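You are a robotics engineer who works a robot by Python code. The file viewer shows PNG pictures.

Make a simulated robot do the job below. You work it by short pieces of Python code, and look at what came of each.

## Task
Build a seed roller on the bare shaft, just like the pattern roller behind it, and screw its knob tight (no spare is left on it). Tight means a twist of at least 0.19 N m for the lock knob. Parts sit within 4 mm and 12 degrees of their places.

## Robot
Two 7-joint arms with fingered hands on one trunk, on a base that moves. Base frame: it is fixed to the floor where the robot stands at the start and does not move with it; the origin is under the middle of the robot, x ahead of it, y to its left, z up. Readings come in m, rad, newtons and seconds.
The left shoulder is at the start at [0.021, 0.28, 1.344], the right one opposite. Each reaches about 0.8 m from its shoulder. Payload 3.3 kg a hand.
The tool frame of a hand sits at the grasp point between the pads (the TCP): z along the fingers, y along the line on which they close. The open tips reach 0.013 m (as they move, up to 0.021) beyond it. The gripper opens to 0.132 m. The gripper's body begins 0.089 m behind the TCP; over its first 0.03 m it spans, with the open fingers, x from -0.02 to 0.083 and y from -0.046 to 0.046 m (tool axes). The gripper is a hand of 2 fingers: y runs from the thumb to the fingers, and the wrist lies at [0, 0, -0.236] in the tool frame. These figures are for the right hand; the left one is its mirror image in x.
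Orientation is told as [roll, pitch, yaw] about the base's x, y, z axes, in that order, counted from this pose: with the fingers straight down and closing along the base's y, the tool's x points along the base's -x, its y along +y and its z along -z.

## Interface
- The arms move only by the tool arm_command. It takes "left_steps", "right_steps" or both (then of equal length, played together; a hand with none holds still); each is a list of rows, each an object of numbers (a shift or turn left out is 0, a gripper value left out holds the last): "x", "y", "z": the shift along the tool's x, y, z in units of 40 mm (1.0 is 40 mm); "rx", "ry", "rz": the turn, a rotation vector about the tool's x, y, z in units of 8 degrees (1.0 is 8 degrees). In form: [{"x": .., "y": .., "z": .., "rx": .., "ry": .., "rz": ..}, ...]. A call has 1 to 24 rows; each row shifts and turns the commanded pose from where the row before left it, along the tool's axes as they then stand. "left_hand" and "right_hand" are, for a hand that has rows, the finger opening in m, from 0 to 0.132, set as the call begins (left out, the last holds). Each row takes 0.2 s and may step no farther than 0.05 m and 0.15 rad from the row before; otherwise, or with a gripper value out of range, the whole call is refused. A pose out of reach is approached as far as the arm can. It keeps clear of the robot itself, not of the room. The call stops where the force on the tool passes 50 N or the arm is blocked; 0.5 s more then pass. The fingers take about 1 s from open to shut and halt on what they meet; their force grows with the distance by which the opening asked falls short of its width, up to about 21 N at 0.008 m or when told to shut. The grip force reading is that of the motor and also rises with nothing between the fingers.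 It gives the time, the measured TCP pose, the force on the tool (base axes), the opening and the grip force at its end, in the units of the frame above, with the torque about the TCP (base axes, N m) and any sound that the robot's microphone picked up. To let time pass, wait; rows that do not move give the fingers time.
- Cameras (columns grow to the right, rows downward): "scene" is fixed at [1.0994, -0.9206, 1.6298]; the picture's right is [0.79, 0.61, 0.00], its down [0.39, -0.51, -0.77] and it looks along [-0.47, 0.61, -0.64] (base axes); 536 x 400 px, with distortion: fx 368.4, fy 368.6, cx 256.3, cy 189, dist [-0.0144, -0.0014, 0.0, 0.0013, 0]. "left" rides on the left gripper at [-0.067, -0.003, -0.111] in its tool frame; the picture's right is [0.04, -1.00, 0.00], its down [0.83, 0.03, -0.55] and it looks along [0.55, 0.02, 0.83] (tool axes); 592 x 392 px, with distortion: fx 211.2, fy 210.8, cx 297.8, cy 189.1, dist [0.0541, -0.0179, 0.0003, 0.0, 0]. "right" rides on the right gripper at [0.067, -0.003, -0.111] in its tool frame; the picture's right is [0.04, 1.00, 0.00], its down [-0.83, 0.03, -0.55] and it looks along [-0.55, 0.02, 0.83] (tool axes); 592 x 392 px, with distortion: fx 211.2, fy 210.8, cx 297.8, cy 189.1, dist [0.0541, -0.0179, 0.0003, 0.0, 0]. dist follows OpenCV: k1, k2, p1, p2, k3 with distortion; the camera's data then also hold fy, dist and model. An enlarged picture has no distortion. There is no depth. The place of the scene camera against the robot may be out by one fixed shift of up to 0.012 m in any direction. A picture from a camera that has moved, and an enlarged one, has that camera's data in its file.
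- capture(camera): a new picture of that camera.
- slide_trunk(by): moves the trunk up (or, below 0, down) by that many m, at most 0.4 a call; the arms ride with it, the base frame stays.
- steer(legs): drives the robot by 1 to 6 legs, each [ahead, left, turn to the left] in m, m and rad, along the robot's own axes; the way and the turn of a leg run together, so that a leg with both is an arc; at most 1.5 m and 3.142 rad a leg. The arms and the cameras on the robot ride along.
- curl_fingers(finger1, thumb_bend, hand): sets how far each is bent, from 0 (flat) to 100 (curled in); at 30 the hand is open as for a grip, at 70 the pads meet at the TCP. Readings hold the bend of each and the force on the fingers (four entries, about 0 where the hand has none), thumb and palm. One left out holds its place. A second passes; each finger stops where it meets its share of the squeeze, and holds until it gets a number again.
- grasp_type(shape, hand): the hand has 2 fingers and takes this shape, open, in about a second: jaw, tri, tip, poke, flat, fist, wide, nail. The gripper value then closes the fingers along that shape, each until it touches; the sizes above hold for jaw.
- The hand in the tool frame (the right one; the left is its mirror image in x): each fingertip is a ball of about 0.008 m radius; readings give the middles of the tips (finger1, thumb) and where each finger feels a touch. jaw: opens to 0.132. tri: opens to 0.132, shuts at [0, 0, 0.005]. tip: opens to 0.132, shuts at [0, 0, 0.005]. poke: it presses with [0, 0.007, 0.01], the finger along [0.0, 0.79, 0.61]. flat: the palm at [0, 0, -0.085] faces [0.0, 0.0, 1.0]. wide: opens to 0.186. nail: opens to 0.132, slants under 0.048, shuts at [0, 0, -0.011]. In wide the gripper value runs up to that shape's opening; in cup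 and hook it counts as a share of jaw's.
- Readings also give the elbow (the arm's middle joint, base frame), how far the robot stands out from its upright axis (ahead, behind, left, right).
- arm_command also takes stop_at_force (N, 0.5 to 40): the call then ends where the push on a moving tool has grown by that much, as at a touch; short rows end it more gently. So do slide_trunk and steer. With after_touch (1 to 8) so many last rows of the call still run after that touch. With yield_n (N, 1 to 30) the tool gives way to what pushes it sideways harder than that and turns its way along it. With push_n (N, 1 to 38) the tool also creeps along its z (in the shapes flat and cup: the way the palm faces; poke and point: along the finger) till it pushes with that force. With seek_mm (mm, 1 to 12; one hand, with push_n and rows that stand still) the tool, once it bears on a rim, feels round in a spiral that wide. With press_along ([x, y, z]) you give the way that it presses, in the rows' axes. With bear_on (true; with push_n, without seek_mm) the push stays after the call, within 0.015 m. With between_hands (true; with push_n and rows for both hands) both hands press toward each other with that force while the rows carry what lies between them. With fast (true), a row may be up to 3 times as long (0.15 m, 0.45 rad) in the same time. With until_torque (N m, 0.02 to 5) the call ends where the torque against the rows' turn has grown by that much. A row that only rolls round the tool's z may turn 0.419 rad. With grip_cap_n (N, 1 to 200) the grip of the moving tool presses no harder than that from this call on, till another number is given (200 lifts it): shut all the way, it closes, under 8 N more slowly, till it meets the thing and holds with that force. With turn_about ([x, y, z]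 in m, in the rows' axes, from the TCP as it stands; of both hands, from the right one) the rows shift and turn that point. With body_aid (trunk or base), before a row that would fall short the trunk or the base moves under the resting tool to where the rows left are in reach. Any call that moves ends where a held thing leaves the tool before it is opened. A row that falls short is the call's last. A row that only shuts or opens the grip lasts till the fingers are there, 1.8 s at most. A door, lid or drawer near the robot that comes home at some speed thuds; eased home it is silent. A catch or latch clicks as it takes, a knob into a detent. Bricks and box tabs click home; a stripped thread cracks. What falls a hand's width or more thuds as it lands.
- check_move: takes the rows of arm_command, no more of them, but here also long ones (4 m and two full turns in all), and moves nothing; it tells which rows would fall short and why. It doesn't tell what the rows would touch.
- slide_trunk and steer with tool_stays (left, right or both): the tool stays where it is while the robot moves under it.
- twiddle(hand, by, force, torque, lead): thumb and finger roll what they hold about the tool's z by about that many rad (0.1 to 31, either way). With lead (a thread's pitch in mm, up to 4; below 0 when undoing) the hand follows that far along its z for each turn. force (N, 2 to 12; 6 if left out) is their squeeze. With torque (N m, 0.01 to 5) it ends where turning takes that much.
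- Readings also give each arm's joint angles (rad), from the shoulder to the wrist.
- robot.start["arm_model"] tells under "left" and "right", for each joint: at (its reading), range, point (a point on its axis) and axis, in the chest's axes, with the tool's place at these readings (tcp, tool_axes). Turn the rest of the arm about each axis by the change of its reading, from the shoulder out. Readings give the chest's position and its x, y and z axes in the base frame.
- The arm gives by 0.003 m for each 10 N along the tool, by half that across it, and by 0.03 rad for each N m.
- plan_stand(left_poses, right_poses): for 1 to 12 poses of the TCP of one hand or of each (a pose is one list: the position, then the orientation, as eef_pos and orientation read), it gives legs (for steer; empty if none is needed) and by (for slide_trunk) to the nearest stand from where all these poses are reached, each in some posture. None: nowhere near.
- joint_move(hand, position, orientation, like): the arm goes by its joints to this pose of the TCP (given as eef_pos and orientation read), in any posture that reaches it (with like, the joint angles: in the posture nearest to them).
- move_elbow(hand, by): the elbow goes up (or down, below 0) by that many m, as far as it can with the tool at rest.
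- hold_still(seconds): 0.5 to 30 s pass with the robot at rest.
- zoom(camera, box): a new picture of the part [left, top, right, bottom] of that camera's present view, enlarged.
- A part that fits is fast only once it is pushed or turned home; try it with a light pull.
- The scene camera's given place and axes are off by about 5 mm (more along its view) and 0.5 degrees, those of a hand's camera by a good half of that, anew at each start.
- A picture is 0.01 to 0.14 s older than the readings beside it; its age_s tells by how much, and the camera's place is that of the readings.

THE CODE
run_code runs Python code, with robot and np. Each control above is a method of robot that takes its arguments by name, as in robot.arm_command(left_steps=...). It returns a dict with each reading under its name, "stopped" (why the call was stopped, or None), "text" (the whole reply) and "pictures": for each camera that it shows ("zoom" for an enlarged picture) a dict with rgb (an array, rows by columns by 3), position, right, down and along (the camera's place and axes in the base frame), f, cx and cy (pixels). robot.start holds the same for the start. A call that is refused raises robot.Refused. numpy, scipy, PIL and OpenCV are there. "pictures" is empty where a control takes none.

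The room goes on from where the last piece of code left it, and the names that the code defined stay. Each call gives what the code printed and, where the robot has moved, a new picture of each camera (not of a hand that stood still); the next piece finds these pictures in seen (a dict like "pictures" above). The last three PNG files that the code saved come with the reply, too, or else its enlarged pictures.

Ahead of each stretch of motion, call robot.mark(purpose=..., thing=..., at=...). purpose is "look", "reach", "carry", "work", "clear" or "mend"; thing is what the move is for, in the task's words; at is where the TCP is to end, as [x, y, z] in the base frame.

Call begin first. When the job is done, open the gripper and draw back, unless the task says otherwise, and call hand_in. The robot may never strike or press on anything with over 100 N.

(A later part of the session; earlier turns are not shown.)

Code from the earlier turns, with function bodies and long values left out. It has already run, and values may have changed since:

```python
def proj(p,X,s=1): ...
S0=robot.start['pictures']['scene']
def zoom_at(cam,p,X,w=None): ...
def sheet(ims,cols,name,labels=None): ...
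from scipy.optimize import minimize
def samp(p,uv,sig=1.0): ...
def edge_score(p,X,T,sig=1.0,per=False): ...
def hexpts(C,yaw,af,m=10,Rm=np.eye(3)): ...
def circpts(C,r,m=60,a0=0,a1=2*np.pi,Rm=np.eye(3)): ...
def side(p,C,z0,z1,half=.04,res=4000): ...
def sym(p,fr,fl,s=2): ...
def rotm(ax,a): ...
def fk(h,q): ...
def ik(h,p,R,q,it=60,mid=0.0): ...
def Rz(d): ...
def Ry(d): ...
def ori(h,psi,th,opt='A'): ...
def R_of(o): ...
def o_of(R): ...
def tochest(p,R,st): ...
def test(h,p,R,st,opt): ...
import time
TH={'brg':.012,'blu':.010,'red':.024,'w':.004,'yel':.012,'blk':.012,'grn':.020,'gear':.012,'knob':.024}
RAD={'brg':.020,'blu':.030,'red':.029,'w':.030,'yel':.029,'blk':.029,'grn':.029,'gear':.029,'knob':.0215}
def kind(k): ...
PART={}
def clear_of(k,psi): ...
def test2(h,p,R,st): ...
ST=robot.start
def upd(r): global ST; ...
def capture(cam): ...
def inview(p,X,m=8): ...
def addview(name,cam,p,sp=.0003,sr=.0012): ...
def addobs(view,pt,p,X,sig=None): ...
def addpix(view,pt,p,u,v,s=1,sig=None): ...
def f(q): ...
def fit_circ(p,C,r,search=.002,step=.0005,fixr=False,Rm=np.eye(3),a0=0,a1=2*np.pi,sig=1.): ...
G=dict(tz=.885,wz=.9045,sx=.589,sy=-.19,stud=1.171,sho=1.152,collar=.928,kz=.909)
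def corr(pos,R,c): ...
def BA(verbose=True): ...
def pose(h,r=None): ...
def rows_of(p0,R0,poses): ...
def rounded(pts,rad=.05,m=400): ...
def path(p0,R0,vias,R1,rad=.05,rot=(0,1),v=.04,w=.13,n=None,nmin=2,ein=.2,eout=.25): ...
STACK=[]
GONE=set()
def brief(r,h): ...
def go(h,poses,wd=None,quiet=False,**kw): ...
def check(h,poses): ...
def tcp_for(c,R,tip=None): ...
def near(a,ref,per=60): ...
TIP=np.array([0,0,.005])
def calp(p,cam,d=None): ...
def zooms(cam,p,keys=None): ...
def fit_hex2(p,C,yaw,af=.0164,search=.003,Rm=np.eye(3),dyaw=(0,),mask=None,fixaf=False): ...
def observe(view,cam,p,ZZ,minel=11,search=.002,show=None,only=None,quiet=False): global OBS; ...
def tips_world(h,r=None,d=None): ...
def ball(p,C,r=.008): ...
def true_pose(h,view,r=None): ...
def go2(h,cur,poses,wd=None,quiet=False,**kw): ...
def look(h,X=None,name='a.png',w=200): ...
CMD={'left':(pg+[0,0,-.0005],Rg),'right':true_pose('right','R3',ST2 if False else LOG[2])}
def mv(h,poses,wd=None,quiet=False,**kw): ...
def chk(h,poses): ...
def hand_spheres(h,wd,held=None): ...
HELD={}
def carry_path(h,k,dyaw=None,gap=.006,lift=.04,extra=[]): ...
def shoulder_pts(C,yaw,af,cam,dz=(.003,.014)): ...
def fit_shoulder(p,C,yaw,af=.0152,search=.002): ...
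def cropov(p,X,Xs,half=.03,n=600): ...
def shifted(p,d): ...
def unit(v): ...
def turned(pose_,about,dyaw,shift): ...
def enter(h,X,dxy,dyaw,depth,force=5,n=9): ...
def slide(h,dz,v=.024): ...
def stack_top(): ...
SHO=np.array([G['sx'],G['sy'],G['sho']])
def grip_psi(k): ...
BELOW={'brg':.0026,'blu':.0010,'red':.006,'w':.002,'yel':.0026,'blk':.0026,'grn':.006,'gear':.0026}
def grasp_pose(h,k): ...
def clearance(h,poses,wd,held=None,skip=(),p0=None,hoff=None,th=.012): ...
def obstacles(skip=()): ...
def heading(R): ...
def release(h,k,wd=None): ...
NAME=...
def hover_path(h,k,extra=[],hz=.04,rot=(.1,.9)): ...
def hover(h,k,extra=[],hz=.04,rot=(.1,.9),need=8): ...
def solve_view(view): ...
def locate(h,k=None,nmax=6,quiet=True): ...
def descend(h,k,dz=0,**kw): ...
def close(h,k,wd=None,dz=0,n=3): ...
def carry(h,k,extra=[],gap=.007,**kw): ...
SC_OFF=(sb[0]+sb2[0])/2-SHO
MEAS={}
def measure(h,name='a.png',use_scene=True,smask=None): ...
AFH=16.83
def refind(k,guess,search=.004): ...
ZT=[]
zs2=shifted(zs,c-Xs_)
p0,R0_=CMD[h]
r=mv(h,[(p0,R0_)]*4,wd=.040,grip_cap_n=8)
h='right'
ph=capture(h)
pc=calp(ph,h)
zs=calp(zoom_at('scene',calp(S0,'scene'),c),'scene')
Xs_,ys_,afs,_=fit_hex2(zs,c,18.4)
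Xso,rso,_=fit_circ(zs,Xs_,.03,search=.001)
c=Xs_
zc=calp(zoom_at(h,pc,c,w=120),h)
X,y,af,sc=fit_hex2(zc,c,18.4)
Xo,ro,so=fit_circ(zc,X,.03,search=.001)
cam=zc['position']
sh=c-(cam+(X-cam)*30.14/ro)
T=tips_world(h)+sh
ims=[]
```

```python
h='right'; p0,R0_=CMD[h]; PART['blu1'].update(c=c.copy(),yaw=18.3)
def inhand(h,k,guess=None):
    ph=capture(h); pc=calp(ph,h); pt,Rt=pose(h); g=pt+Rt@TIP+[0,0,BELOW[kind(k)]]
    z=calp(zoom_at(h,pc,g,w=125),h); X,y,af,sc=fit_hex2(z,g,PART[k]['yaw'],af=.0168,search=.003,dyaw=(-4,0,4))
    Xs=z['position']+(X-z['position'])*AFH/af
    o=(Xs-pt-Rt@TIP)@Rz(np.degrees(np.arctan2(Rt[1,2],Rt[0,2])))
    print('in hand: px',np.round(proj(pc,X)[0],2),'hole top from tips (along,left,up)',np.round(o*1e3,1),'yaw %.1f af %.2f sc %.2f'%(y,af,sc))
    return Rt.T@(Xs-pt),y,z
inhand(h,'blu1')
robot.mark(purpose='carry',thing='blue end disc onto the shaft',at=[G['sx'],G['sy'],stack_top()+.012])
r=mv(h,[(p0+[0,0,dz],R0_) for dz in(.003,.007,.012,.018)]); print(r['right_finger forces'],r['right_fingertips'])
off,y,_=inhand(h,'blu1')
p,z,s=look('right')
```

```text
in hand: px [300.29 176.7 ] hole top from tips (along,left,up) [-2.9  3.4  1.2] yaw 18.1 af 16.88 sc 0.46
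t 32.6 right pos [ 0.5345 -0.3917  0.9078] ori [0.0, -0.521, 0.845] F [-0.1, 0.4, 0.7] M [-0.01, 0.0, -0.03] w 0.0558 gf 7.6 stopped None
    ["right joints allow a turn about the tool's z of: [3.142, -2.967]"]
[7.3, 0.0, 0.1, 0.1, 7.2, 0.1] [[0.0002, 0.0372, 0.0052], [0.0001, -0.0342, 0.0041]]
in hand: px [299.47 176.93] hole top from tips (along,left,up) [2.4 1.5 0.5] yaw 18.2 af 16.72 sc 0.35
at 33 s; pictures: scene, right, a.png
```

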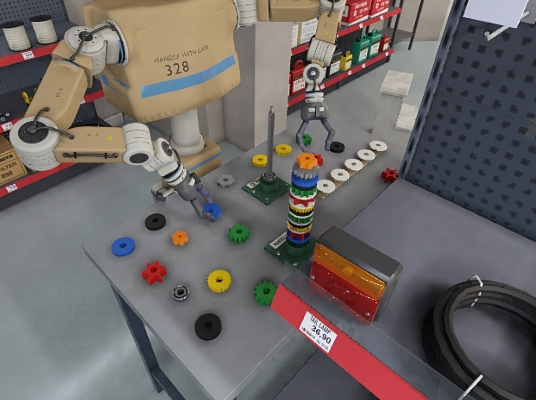

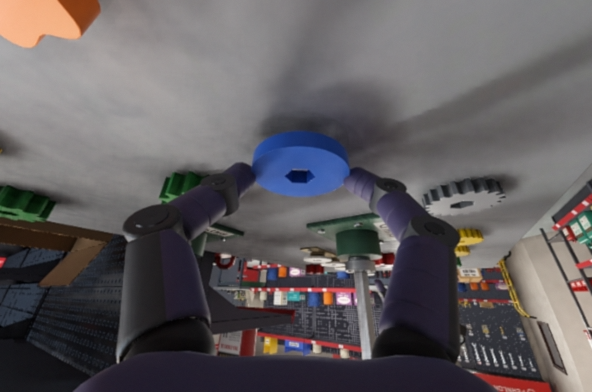

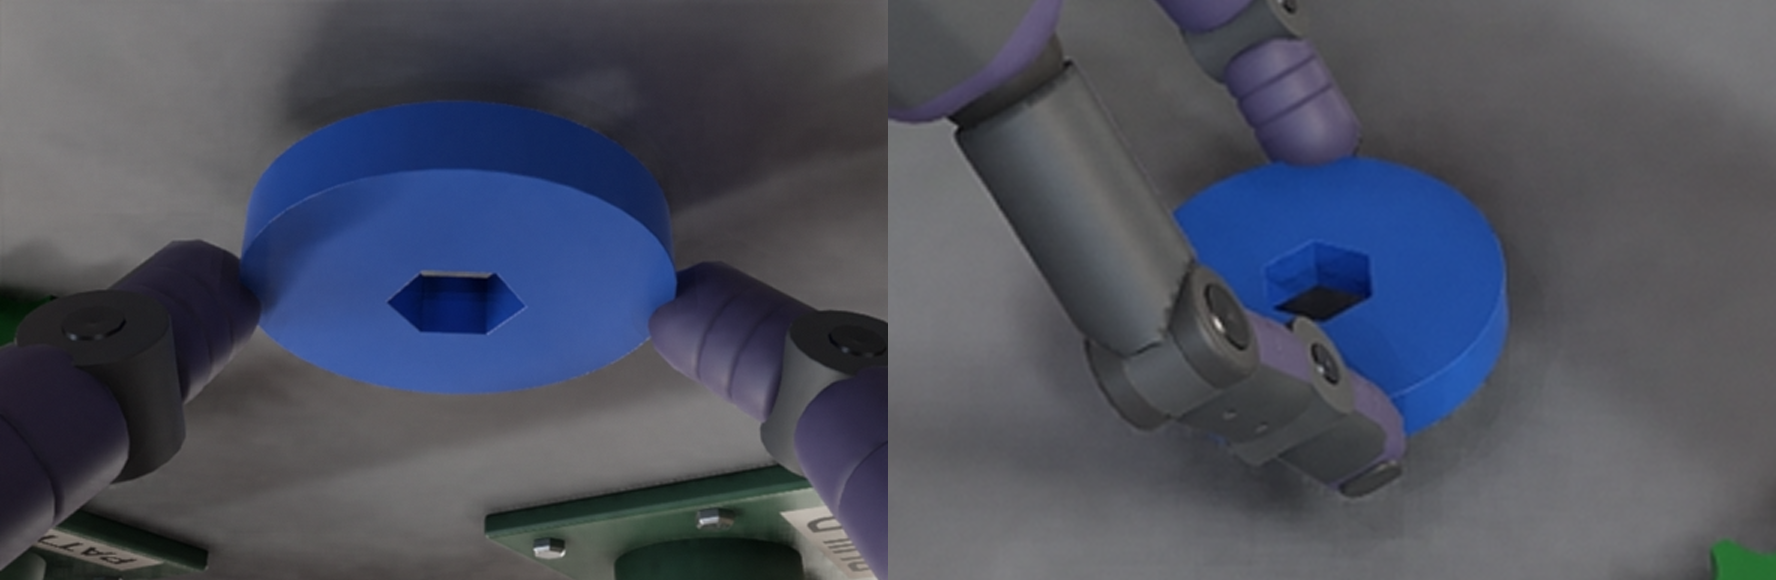

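```python
def hex_score(p,C,yaw,af,sig,Rm=np.eye(3),mask=None):
    X,T=hexpts(C,np.radians(yaw),af,Rm=Rm); N=np.cross(T,Rm[:,2])
    uv=proj(p,X); t=proj(p,X+T*1e-4)-uv; t/=np.linalg.norm(t,axis=1)[:,None]; n=np.c_[-t[:,1],t[:,0]]
    o2=proj(p,X+N*.0016); sg=np.sign(((o2-uv)*n).sum(1))[:,None]; n=n*sg
    far=uv+n*np.maximum(((o2-uv)*n).sum(1),3*sig)[:,None]
    A=samp(p,np.vstack([uv+n*sig*.8,uv-n*sig*.8,uv+n*sig*1.9,far]),sig).reshape(4,len(X),3)
    e=np.sqrt(np.linalg.norm(A[0]-A[1],axis=1)+1e-4)-.8*np.minimum(np.linalg.norm(A[2]-A[3],axis=1),.4)
    return (e if mask is None else e[mask]).mean()
def fit_hex2(p,C,yaw,af=.0164,search=.003,Rm=np.eye(3),dyaw=(0,),mask=None,fixaf=False):
    C=np.array(C,float); d=np.array(p['position'])-C; dist=np.linalg.norm(d); ppm=p['f']/dist*1e-3
    sel=abs(d@Rm[:,2])/dist; a=np.arctan2((Rm.T@d)[1],(Rm.T@d)[0]); E=Rm@np.array([[np.cos(a),-np.sin(a)],[np.sin(a),np.cos(a)],[0,0]])@np.diag([1/max(sel,.2),1])
    s0=float(np.round(max(1.5,ppm*.33),1)); s1=float(np.round(max(1.,ppm*.12),1)); step=s0/ppm*1.2
    def cen(q): return C+E@np.array(q[:2])*1e-3
    def sc(q,sg,fx=False): return -hex_score(p,cen(q),q[2]*5,af if (fx or fixaf) else np.clip(q[3],af*900,af*1100)*1e-3,sg,Rm,mask)
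    g=np.arange(-search*1e3,search*1e3+1e-6,step)
    c=sorted([(sc([a,b,(yaw+dy)/5,af*1e3],s0),a,b,yaw+dy) for a in g for b in g for dy in dyaw])[:3]; best=None
    for _,a,b,y in c:
        q=np.array([a,b,y/5,af*1e3])
        for sg,fx in ((s0,True),(s1,False)):
            o=minimize(sc,q,args=(sg,fx),method='Nelder-Mead',options=dict(initial_simplex=np.vstack([q,q+np.eye(4)*.2]),xatol=4e-3,fatol=1e-6)); q=o.x.copy()
            if fx: q[3]=af*1e3
        if best is None or o.fun<best.fun: best=o
    q=best.x
    return cen(q),near(q[2]*5,yaw),(af*1e3 if fixaf else q[3]),-best.fun
def carry(h,k,off,yaw,extra=[],gap=.007,lift=.04,slow=False):
    GONE.add(k); p0,R0_=CMD[h]; psi=np.degrees(np.arctan2(R0_[1,2],R0_[0,2])); want=23.5 if h=='right' else -36.5
    dyaw=near(G['syaw']-yaw,want-psi); R1=Rz(dyaw)@R0_
    p1=np.array([G['sx'],G['sy'],G['stud']+gap+TH[kind(k)]])-R1@off; HELD[h]=dict(k=k,off=off)
    d=p0-p1; d[2]=0; L=np.linalg.norm(d); d/=L
    pre=[(p0+[0,0,z],R0_) for z in((.003,.008) if slow else ())]; ps0=pre[-1][0] if pre else p0
    vias=[p0+[0,0,lift]]+extra+[p1+d*min(.085,L*.75)+[0,0,.018],p1+[0,0,.016],p1]
    ps=pre+path(ps0,R0_,vias,R1,rad=[.03]+[.06]*len(extra)+[.045,.02],rot=(.1,.85),v=.040,ein=.25)
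    cl=clearance(h,ps[len(pre)+1:],ST[h+'_gripper_width'],held=RAD[kind(k)],hoff=off,th=TH[kind(k)],p0=ps[len(pre)][0]); print('carry',k,len(ps),'heading %.1f'%(psi+dyaw),cl)
    assert min(v for j,v in cl.items() if j!='table')>4 and len(ps)<=24 and chk(h,ps)
    robot.mark(purpose='carry',thing=NAME[kind(k)]+' onto the shaft',at=[float(x) for x in p1*[1,1,0]+[0,0,stack_top()+TH[kind(k)]+.002]])
    r=mv(h,ps); assert r['stopped'] is None; return r
off,y,_=inhand('right','blu1')
carry('right','blu1',off,y,lift=.025)
m=measure('right')
```

```text
in hand: px [299.97 176.53] hole top from tips (along,left,up) [-2.3  1.7  3. ] yaw 18.1 af 17.33 sc 0.36
carry blu1 13 heading 23.9 {'shaft': 7.1, 'table': 35.6, 'grnR': 52.7, 'knob': 69.9}
t 36.2 right pos [ 0.5938 -0.1901  1.1874] ori [-0.004, -0.519, 0.419] F [0.0, 0.8, -0.1] M [0.0, 0.02, -0.01] w 0.0553 gf 7.5 stopped None
    ["right joints allow a turn about the tool's z of: [1.745, -4.712]"]
shoulder [-0.3  0.5 -0.1] af 14.11 sc 0.19 | hand yaw 53.8 af 17.08 sc 0.42 | scene yaw 50.5 af 15.84 sc 0.29
hole-shaft tri [ 2.15 -0.54 31.99] miss 0.61  by size [ 0.71 -1.08 33.2 ]  planned z 34.0
at 36 s; pictures: scene, right, a.png
```

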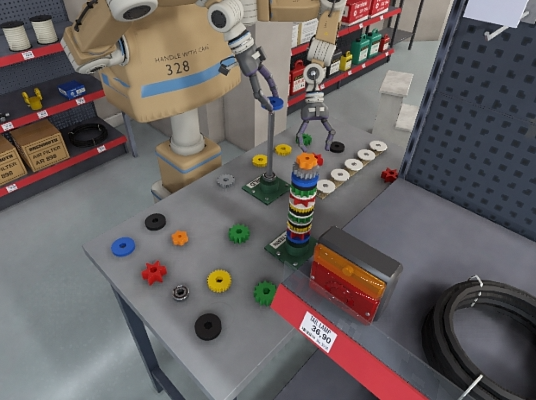

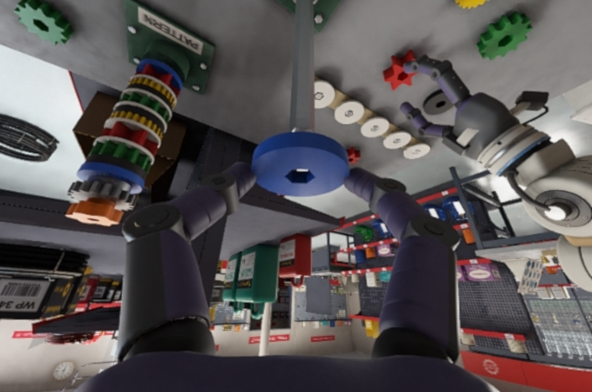

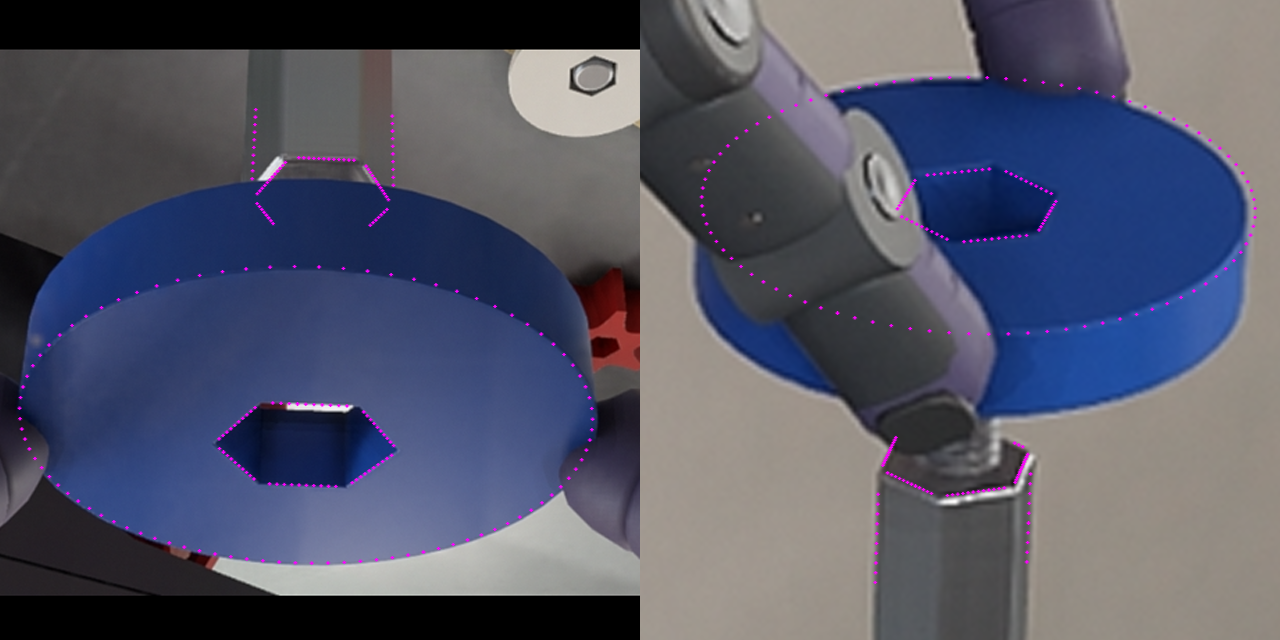

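```python
def finger_spheres(h,p,R,wd):
    S=[]
    for s in(1,-1):
        a=np.array([0,s*.028,-.085]); b=np.array([0,s*(wd/4+.040),-.043]); b2=np.array([0,s*(wd/2+.019),-.012]); c=np.array([0,s*(wd/2+.008),.005])
        for u,v,r in((a,b,.014),(b,b2,.0125),(b2,c,.0105)):
            for t in np.linspace(0,1,6): S.append([*(p+R@(u+t*(v-u))),r])
        S+=[[*(p+R@b2),.0145],[*(p+R@b),.018]]
    return np.array(S)
def vis_spheres(cam,X,S):
    D=X-cam; L=np.linalg.norm(D,axis=1); D=D/L[:,None]; V=S[:,:3]-cam
    t=np.clip(D@V.T,0,L[:,None]); d2=(V**2).sum(1)[None]-2*t*(D@V.T)+t*t
    return (d2>S[:,3][None]**2).all(1)
def vis_cyl(cam,X,C,r,th):
    ok=np.ones(len(X),bool)
    for z in np.linspace(C[2]-th,C[2],8):
        t=(z-cam[2])/(X[:,2]-cam[2]); Y=cam+t[:,None]*(X-cam)
        ok&=~((t<1)&(np.linalg.norm(Y[:,:2]-C[:2],axis=1)<r))
    return ok
def fit_shaft(p,part,search=.003):
    C=SHO; cam=np.array(p['position']); d=unit(cam-C); ppm=p['f']/np.linalg.norm(cam-C)*1e-3
    e=unit(np.cross([0,0,1.],d)); f_=np.cross(d,e); dh=unit(d*[1,1,0])
    X,T=hexpts(C,np.radians(G['syaw']),.0153,m=14); keep=(((X-C)@dh>0)|(np.abs((X-C)@e)>.0062))&vis_cyl(cam,X,*part); X,T=X[keep],T[keep]
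    a=np.radians(G['syaw']+60*np.arange(6)); V=np.c_[np.cos(a),np.sin(a),0*a]*.0089
    zz=np.linspace(.002,.022,22); Xv=np.concatenate([C+V[i]-np.outer(zz,[0,0,1]) for i in(np.argmin(V@e),np.argmax(V@e))])
    uv=proj(p,Xv); Xv=Xv[vis_cyl(cam,Xv,*part)&(uv[:,1]>12)&(uv[:,1]<380)]; Tv=np.tile([0,0,1.],(len(Xv),1))
    s0=float(np.round(max(1.2,ppm*.3),1)); s1=float(np.round(max(1.,ppm*.15),1)); g=np.arange(-search*1e3,search*1e3+1e-6,s0/ppm)
    def pts(q):
        sh=(q[0]*e+q[1]*f_)*1e-3; return np.vstack([X+sh,C+(Xv-C)*np.array([1+np.clip(q[2],-1.5,1.5)*.03]*2+[1])+sh])
    TT=np.vstack([T,Tv])
    def sc(q,sg): return -edge_score(p,pts(q),TT,sig=sg)
    best=None
    for _,a,b in sorted([(sc([a,b,0],s0),a,b) for a in g for b in g])[:3]:
        q=np.array([a,b,0.])
        for sg in(s0,s1):
            o=minimize(sc,q,args=(sg,),method='Nelder-Mead',options=dict(initial_simplex=np.vstack([q,q+np.eye(3)*.2]),xatol=4e-3,fatol=1e-6)); q=o.x
        if best is None or o.fun<best.fun: best=o
    q=best.x; sh=(q[0]*e+q[1]*f_)*1e-3
    return sh,17.8*(1+q[2]*.03),-best.fun,pts(q)-sh,len(X)
ROUND={'blu':.0301,'w':.0301,'blk':.029,'brg':.020}
def rim_pts(X,k,cam,S,bottom=True):
    t=kind(k); r=ROUND[t]; A,T=circpts(X,r,120); d=unit((cam-X)*[1,1,0])
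    if t=='brg': A,T=circpts(X,.0136,120)
    if bottom:
        B,TB=circpts(X-[0,0,TH[t]],r,120); m=(B-X)@d>.002; A=np.vstack([A,B[m]]); T=np.vstack([T,TB[m]])
    v=vis_spheres(cam,A,S); return A[v],T[v]
def measure(h,name='a.png'):
    k=HELD[h]['k']; t=kind(k); ph=capture(h); c0=CMD[h][0]+CMD[h][1]@HELD[h]['off']; mid=(c0+SHO)/2
    zh=calp(zoom_at(h,calp(ph,h),mid-[0,0,.004],w=165),h); zs=shifted(calp(zoom_at('scene',calp(S0,'scene'),SHO+[0,0,.018]),'scene'),-SC_OFF)
    zh6=calp(zoom_at(h,calp(ph,h),pose(h)[0]+pose(h)[1]@HELD[h]['off'],w=115),h)
    ha=fit_hex2(zh6,pose(h)[0]+pose(h)[1]@HELD[h]['off'],G['syaw'],af=.0168,search=.003,dyaw=(-4,0,4))
    cam=zh['position']; Xs=cam+(ha[0]-cam)*AFH/ha[2]; S=finger_spheres(h,*pose(h),ST[h+'_gripper_width']); note=''
    if t in ROUND and t!='brg':
        A,T=rim_pts(Xs,k,cam,S,False); e=unit(np.cross([0,0,1.],cam-Xs)); dh=np.cross(e,[0,0,1.])
        def sc(q,sg): return -edge_score(zh6,Xs+(A-Xs)*(1+q[0]*.01)+(q[1]*e+q[2]*dh)*1e-3+np.outer((A-Xs)@dh,[0,0,q[3]*.02]),T,sig=sg)
        q=min([np.array([a,0,0,b]) for a in np.arange(-3,3.1,.5) for b in(-2,-1,0,1,2)],key=lambda q:sc(q,3.))
        for sg in(3.,1.2): q=minimize(sc,q,args=(sg,),method='Nelder-Mead',options=dict(initial_simplex=np.vstack([q,q+np.eye(4)*.2]),xatol=4e-3,fatol=1e-6)).x
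        Xs=cam+(Xs-cam)/(1+q[0]*.01); note='rim: scale %.1f%% off (%.1f,%.1f) pitch %.1f deg'%(q[0],q[1],q[2],np.degrees(q[3]*.02))
    sh,ac,ssc,SP,nsh=fit_shaft(zh,(Xs,RAD[t]+.002,TH[t]+.001)); zh2=shifted(zh,-sh); cam=cam-sh; Xs=Xs-sh; S[:,:3]-=sh
    u=unit(Xs-cam); sc_=zs['position']; ds=unit(Xs-sc_); w=unit(np.cross(u,ds))
    H,TH_=hexpts(Xs,np.radians(ha[1]),.0164); hm=vis_spheres(sc_,H,S)
    A,T=rim_pts(Xs,k,sc_,S) if t in ROUND else (None,None)
    def sc(q,sg):
        D=(q[0]*u+q[1]*w)*1e-3; v=0
        if hm.sum()>12: v+=hex_score(zs,Xs+D,ha[1],.0164,sg,mask=hm)
        if A is not None: v+=edge_score(zs,A+D,T,sig=sg)
        return -v
    q=min([np.array([a,b]) for a in np.arange(-4,4.1,.4) for b in np.arange(-1.5,1.6,.5)],key=lambda q:sc(q,1.5))
    for sg in(1.5,1.): q=minimize(sc,q,args=(sg,),method='Nelder-Mead',options=dict(initial_simplex=np.vstack([q,q+np.eye(2)*.2]),xatol=4e-3,fatol=1e-6)).x
    Xh=Xs+q[0]*1e-3*u; Xc=Xh+q[1]*1e-3*w
    X=Xh+(Xc-Xh)*(.5 if h=='right' else .25)
    afh=ha[2]*np.linalg.norm(Xh-cam)/np.linalg.norm(ha[0]-sh-cam)
    print('shaft',np.round(sh*1e3,1),'ac %.2f sc %.2f n %d'%(ac,ssc,nsh),'| hole yaw %.1f af %.2f sc %.2f |'%(ha[1],afh,ha[3]),note,'| scene sc %.2f nhex %d'%(-sc(q,1.),hm.sum()))
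    print('hole-shaft',np.round((X-SHO)*1e3,2),'miss %.2f'%q[1],'w',np.round(w,2),' by size',np.round((Xs-SHO)*1e3,2),' planned z %.1f'%((c0-SHO)[2]*1e3))
    if name:
        sheet([cropov(zh2,mid,[SP,hexpts(Xh,np.radians(ha[1]),afh*1e-3)[0],circpts(Xh,ROUND.get(t,.029),90)[0]],half=.036,n=640),
               cropov(zs,mid,[shoulder_pts(SHO,G['syaw'],.015,sc_)[0],(H+Xc-Xs)[hm]]+([A+Xc-Xs] if A is not None else [circpts(Xc,.029,90)[0]]),half=.036,n=640)],2,name)
    MEAS[h]=dict(X=X,Xs=Xs,yaw=ha[1],miss=q[1],afh=afh,sc=(ssc,ha[3]),c0=c0,ac=ac,zh=zh2,zs=zs)
    return MEAS[h]
t0=time.time(); m=measure('right'); print(time.time()-t0)
```

```text
shaft [-5.7 -2.8 -7.3] ac 16.99 sc 0.37 n 0 | hole yaw 53.9 af 16.10 sc 0.40 | rim: scale -0.5% off (0.1,-0.1) pitch 0.5 deg | scene sc 0.37 nhex 40
hole-shaft [ 1.39 -0.28 42.86] miss -1.16 w [0.21 0.61 0.77]  by size [ 6.49  2.47 40.08]  planned z 34.0
6.511964559555054
at 36 s; pictures: a.png
```

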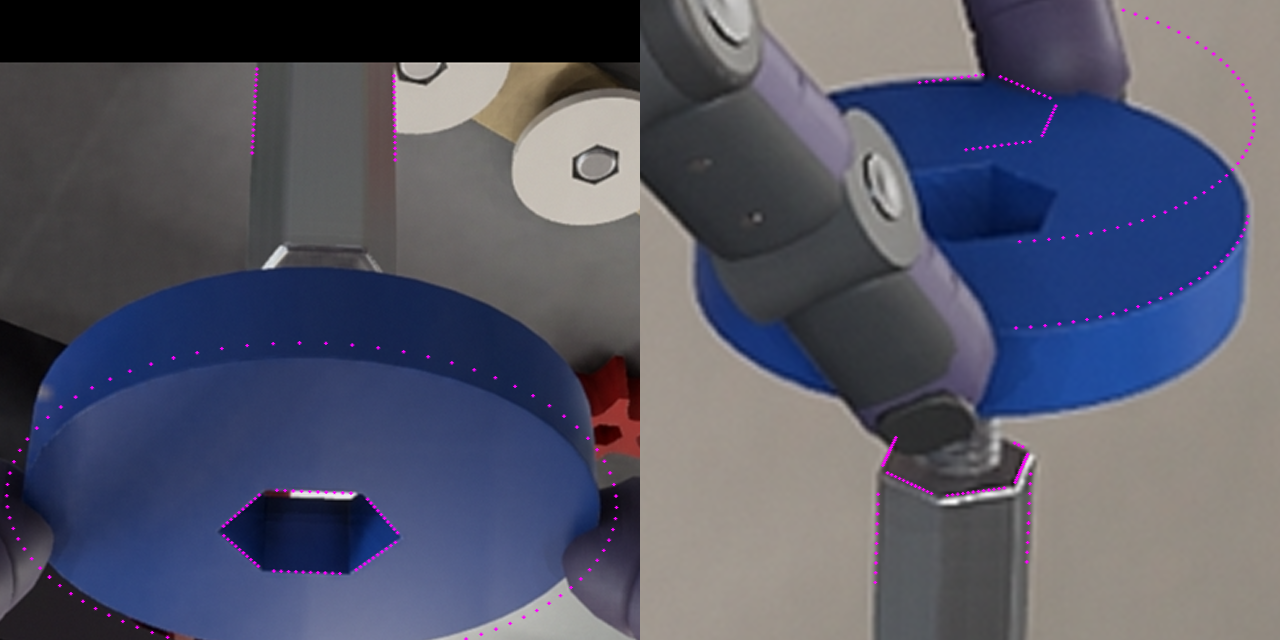

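```python
def fit_shaft(p,part,search=.003):
    C=SHO; cam=np.array(p['position']); d=unit(cam-C); ppm=p['f']/np.linalg.norm(cam-C)*1e-3
    e=unit(np.cross([0,0,1.],d)); f_=np.cross(d,e); dh=unit(d*[1,1,0])
    pc_,pr_,pt_=part; part=(pc_,pr_-.0018,pt_-.0008)
    X,T=hexpts(C,np.radians(G['syaw']),.0153,m=14); keep=(((X-C)@dh>0)|(np.abs((X-C)@e)>.0062))&vis_cyl(cam,X,*part); X,T=X[keep],T[keep]
    a=np.radians(G['syaw']+60*np.arange(6)); V=np.c_[np.cos(a),np.sin(a),0*a]*.0089
    zz=np.linspace(.002,.022,22); Xv=np.concatenate([C+V[i]-np.outer(zz,[0,0,1]) for i in(np.argmin(V@e),np.argmax(V@e))])
    uv=proj(p,Xv); Xv=Xv[vis_cyl(cam,Xv,*part)&(uv[:,1]>12)&(uv[:,1]<380)]; Tv=np.tile([0,0,1.],(len(Xv),1))
    s0=float(np.round(max(1.2,ppm*.3),1)); s1=float(np.round(max(1.,ppm*.15),1)); g=np.arange(-search*1e3,search*1e3+1e-6,s0/ppm)
    def pts(q):
        sh=(q[0]*e+q[1]*f_)*1e-3; return np.vstack([X+sh,C+(Xv-C)*np.array([1+np.clip(q[2],-1.5,1.5)*.03]*2+[1])+sh])
    TT=np.vstack([T,Tv])
    def sc(q,sg): return -edge_score(p,pts(q),TT,sig=sg)+.003*(q[0]**2+q[1]**2)
    best=None
    for _,a,b in sorted([(sc([a,b,0],s0),a,b) for a in g for b in g])[:3]:
        q=np.array([a,b,0.])
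        for sg in(s0,s1):
            o=minimize(sc,q,args=(sg,),method='Nelder-Mead',options=dict(initial_simplex=np.vstack([q,q+np.eye(3)*.2]),xatol=4e-3,fatol=1e-6)); q=o.x
        if best is None or o.fun<best.fun: best=o
    q=best.x; sh=(q[0]*e+q[1]*f_)*1e-3
    return sh,17.8*(1+q[2]*.03),-best.fun,pts(q)-sh,len(X)
m=measure('right')
```

```text
shaft [ 0.1 -0.   0.1] ac 17.98 sc 0.25 n 25 | hole yaw 53.8 af 17.02 sc 0.40 | rim: scale -0.5% off (0.1,-0.1) pitch 0.5 deg | scene sc 0.70 nhex 40
hole-shaft [ 1.29 -0.29 31.94] miss -0.92 w [0.2  0.61 0.77]  by size [ 0.7  -0.34 32.73]  planned z 34.0
at 36 s; pictures: a.png
```

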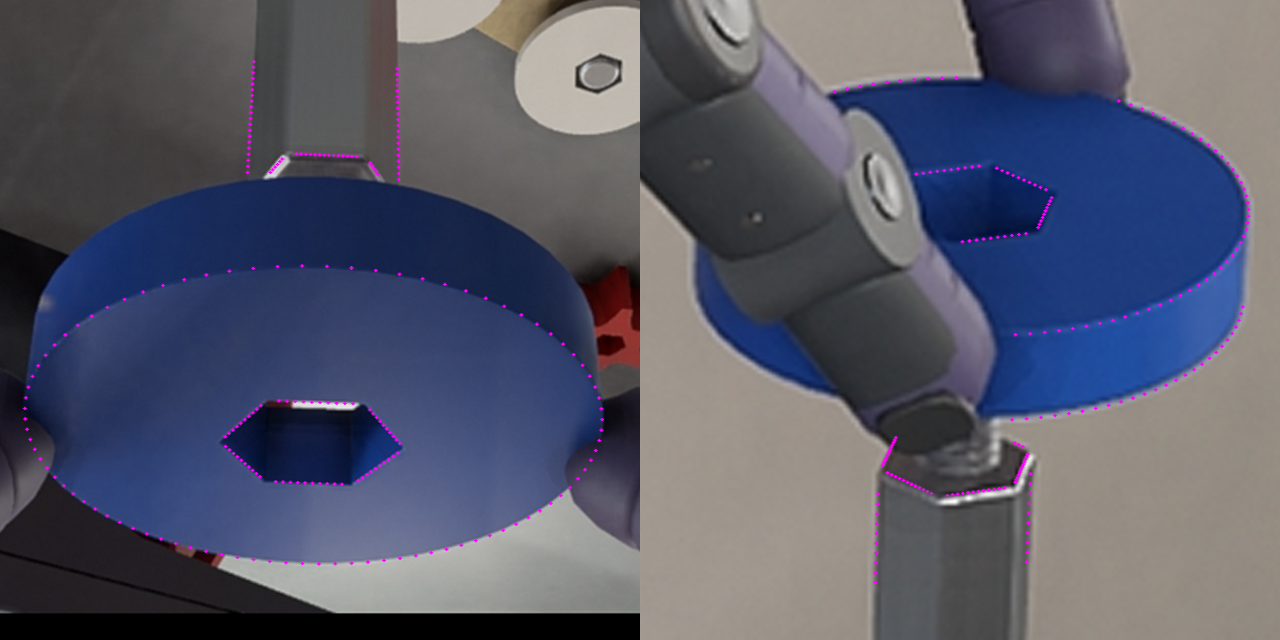

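```python
def insert(h,X,yaw,force=4):
    k=HELD[h]['k']; th=TH[kind(k)]; depth=(X[2]-SHO[2])-th+min(max(th,.006),.010)
    b=turned(CMD[h],X,G['syaw']-yaw,np.r_[(SHO-X)[:2],0]); n=max(4,int(np.ceil(depth/.0048)))
    ps=[(b[0]-[0,0,depth*(i+1)/n],b[1]) for i in range(n)]
    HELD[h].update(base=b,top=X[2],X=X.copy())
    r=mv(h,ps,stop_at_force=force)
    if r['stopped'] is None: HELD[h]['ztop']=X[2]-depth
    return r
def lower(h,margin=.0015):
    k=HELD[h]['k']; dz=HELD[h]['ztop']-(stack_top()+TH[kind(k)])-margin
    if dz<=0.001: return None
    ps=slide(h,dz); cl=clearance(h,ps,ST[h+'_gripper_width']); print('lower %.4f'%dz,len(ps),cl)
    assert chk(h,ps) and cl.get('shaft',9)>3
    r=mv(h,ps); print('   fingers',r[h+'_finger forces']); return r
X=SHO+np.array([.00090,-.00022,.0323])
r=insert('right',X,53.8)
if r['stopped'] is None and abs(r['right_ft_force'][2])<3: lower('right')
p,z,s=look('right')
```

```text
t 38.0 right pos [ 0.5915 -0.191   1.1538] ori [-0.001, -0.519, 0.416] F [0.9, -0.8, -0.9] M [0.02, 0.01, 0.0] w 0.0552 gf 7.9 stopped None
    ["right joints allow a turn about the tool's z of: [1.571, -4.712]"]
lower 0.2021 11 {'on_brgL': 9.8, 'shaft': 17.5, 'boss': 19.1, 'plate': 52.8}
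t 40.7 right pos [ 0.5937 -0.1909  0.9528] ori [0.0, -0.52, 0.415] F [0.6, 0.9, 0.2] M [0.04, 0.01, -0.03] w 0.0552 gf 7.9 stopped None
    ["right joints allow a turn about the tool's z of: [2.094, -1.571]"]
   fingers [7.5, 0.1, 0.1, 0.0, 7.0, 0.0]
at 41 s; pictures: scene, right, a.png
```

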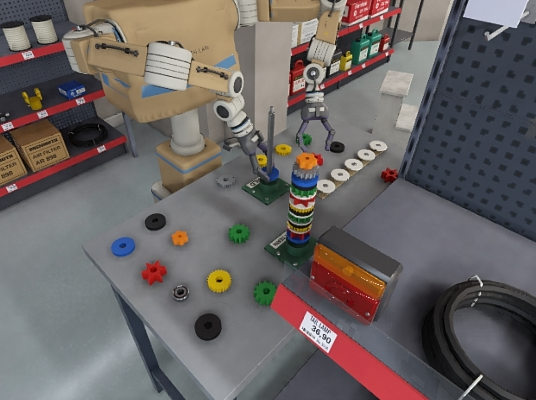

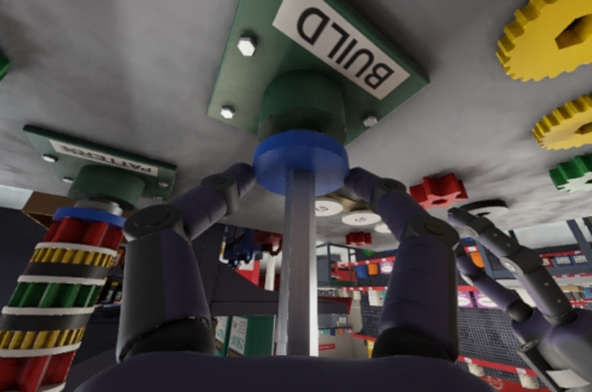

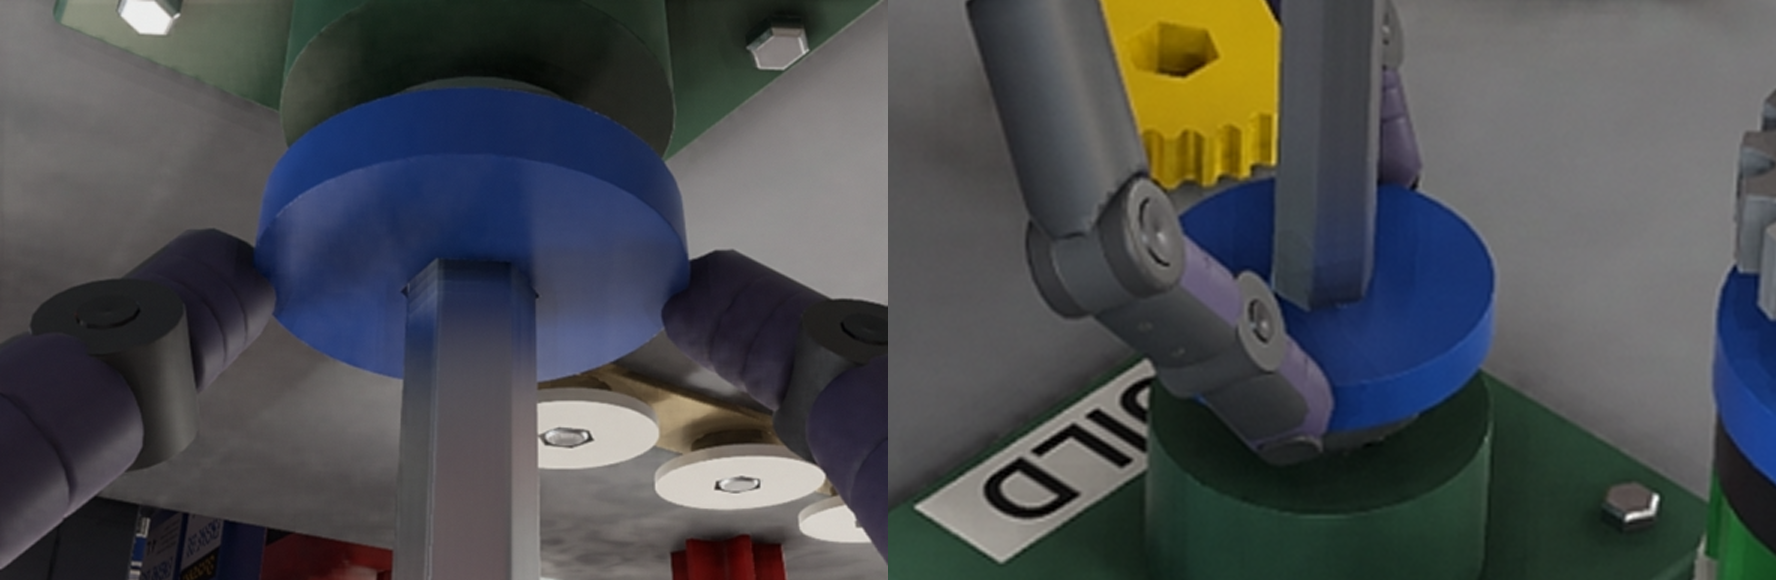

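```python
STACK.append('blu1')
release('right','blu1'); hover('right','yelR')
locate('left','redL',quiet=False)
r=descend('left','redL')
p,z,s=look('left')
```

```text
release 5 {'on_blu1': 5.5, 'on_brgL': 17.7, 'shaft': 21.5, 'boss': 22.5}
t 43.5 right pos [ 0.5353 -0.217   0.9886] ori [0.0, -0.52, 0.409] F [1.1, -0.5, 0.1] M [-0.01, -0.03, 0.01] w 0.0728 gf 0.1 stopped None
    ["right joints allow a turn about the tool's z of: [1.396, -3.491]"]
hover yelR 12 {'on_blu1': 32.6, 'yelR': 32.7, 'shaft': 39.9, 'table': 41.4}
t 47.1 right pos [ 0.7047 -0.5486  0.9349] ori [-0.004, -0.522, 0.145] F [-1.4, 0.7, -0.3] M [0.01, -0.02, -0.01] w 0.0737 gf 0.1 stopped None
    ["right joints allow a turn about the tool's z of: [2.793, -3.665]"]
L13 redL el 41 [-1.1 -0.2] yaw 45.8 (45.7) af 17.01 sc 0.49 
L13 w3 el 27 [-2.   0.3] yaw 49.1 (50.1) af 16.82 sc 0.51 
L13 w2 el 25 [-2.3  0.8] yaw 35.1 (35.7) af 16.74 sc 0.30 REJ
L13 w1 el 22 [-2.4  1.3] yaw 44.2 (44.9) af 16.83 sc 0.49 
L13 redF el 17 [-0.7 -0.2] yaw 49.4 (49.1) af 16.80 sc 0.43 
locate L13 n 4 ['redL', 'w3', 'w1', 'redF'] max res 1.2 true-CMD [-0.5 -0.4 -1.2] read-CMD [-1.5 -0.5 -1.5] rot [-0.5  0.9  0.8] 
descend redL 3 {'table': 10.0, 'grnL': 41.0, 'blkL': 51.7, 'yel2': 52.3}
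t 48.1 left pos [0.6316 0.0246 0.9023] ori [0.0, 0.522, 2.369] F [-0.3, 0.3, -0.7] M [-0.02, -0.04, -0.01] w 0.0601 gf 0.0 stopped None
    ["left joints allow a turn about the tool's z of: [3.316, -2.793]"]
at 48 s; pictures: scene, right, left, a.png
```

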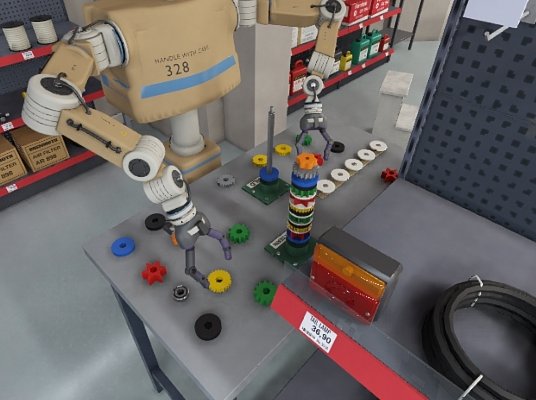

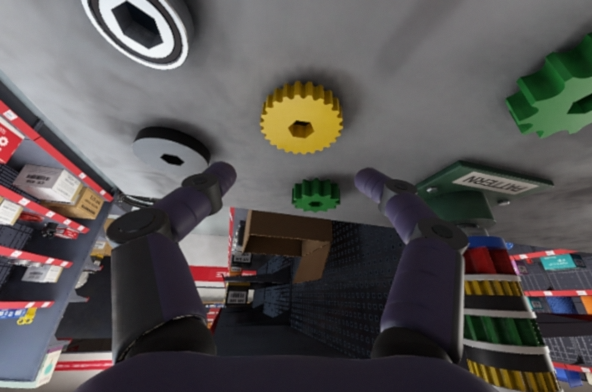

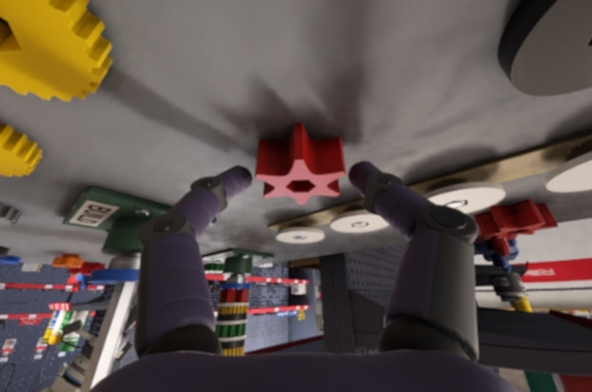

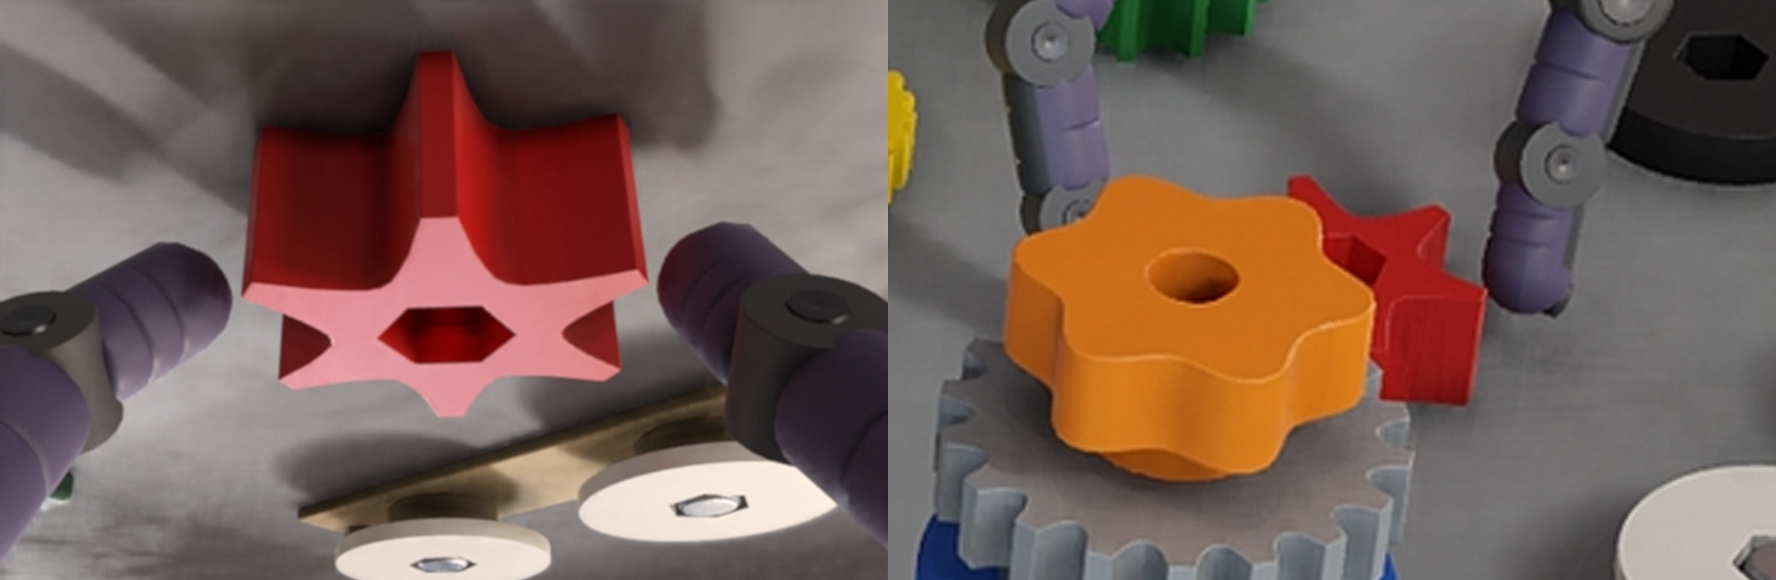

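```python
def close(h,k,cap=12,dz=0,n=4):
    p0,R0_=CMD[h]; wd={'red':.015,'grn':.030}.get(kind(k),2*RAD[kind(k)]-.018)
    r=mv(h,[(p0+[0,0,dz],R0_)]*n,wd=wd,grip_cap_n=cap); print('   fingers',r[h+'_finger forces'],r[h+'_fingertips']); return r
r=close('left','redL')
off,y,_=inhand('left','redL')
p,z,s=look('left')
```

```text
t 49.7 left pos [0.6315 0.0246 0.9025] ori [0.0, 0.522, 2.369] F [-0.8, -0.1, -0.4] M [0.01, 0.0, 0.04] w 0.03 gf 11.4 stopped None
    ["left joints allow a turn about the tool's z of: [3.316, -2.793]"]
   fingers [10.8, 0.0, 0.0, 0.1, 10.7, 0.1] [[0.0002, 0.0225, 0.0044], [-0.0005, -0.023, 0.0048]]
in hand: px [298.95 186.75] hole top from tips (along,left,up) [-2.  -0.8  8.1] yaw 46.4 af 17.41 sc 0.54
at 50 s; pictures: scene, left, a.png
```

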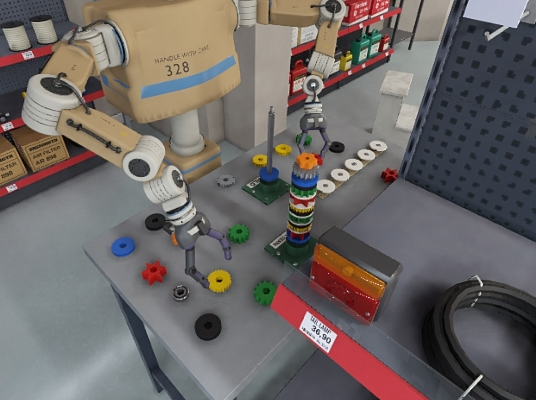

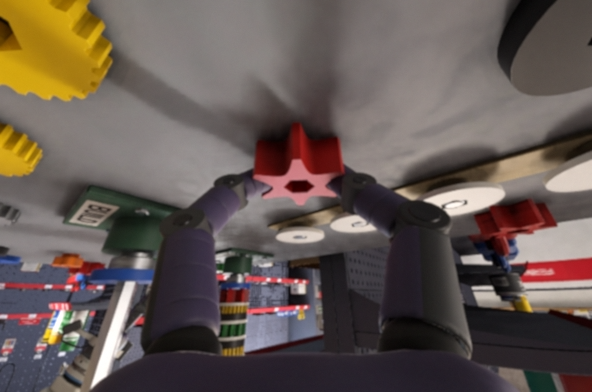

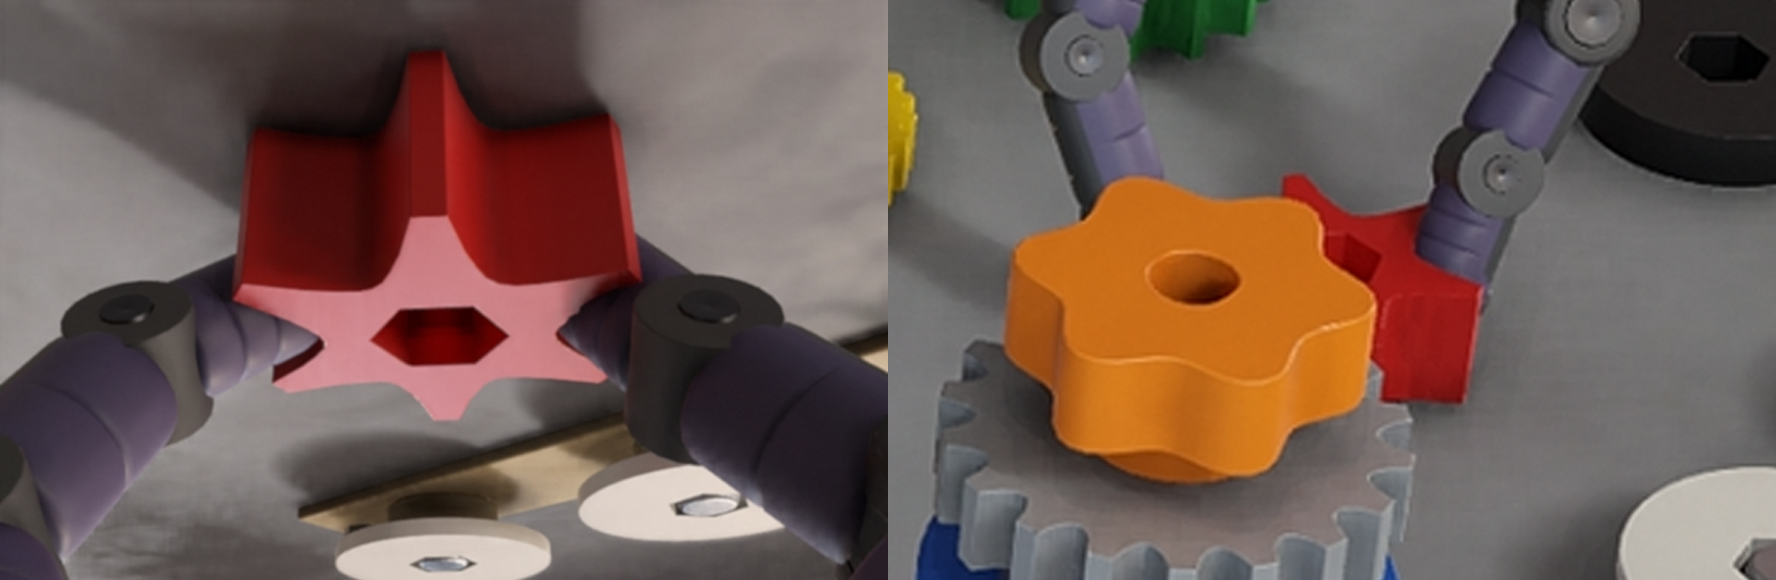

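```python
carry('left','redL',off,y,gap=.012)
m=measure('left')
```

```text
carry redL 14 heading -37.1 {'shaft': 12.0, 'table': 21.3, 'w2': 56.7, 'grnL': 60.2}
t 53.7 left pos [ 0.5924 -0.187   1.2017] ori [-0.006, 0.52, 2.489] F [0.2, 0.0, -0.4] M [0.03, -0.05, 0.04] w 0.0299 gf 11.4 stopped None
    ["left joints allow a turn about the tool's z of: [4.538, -1.745]"]
shaft [-0.2 -0.7  0.3] ac 18.19 sc 0.35 n 47 | hole yaw 53.1 af 17.24 sc 0.52 |  | scene sc 0.31 nhex 60
hole-shaft [ 2.69 -1.11 52.  ] miss 0.11 w [0.7  0.65 0.28]  by size [ 0.51  0.6  53.42]  planned z 53.0
at 54 s; pictures: scene, left, a.png
```

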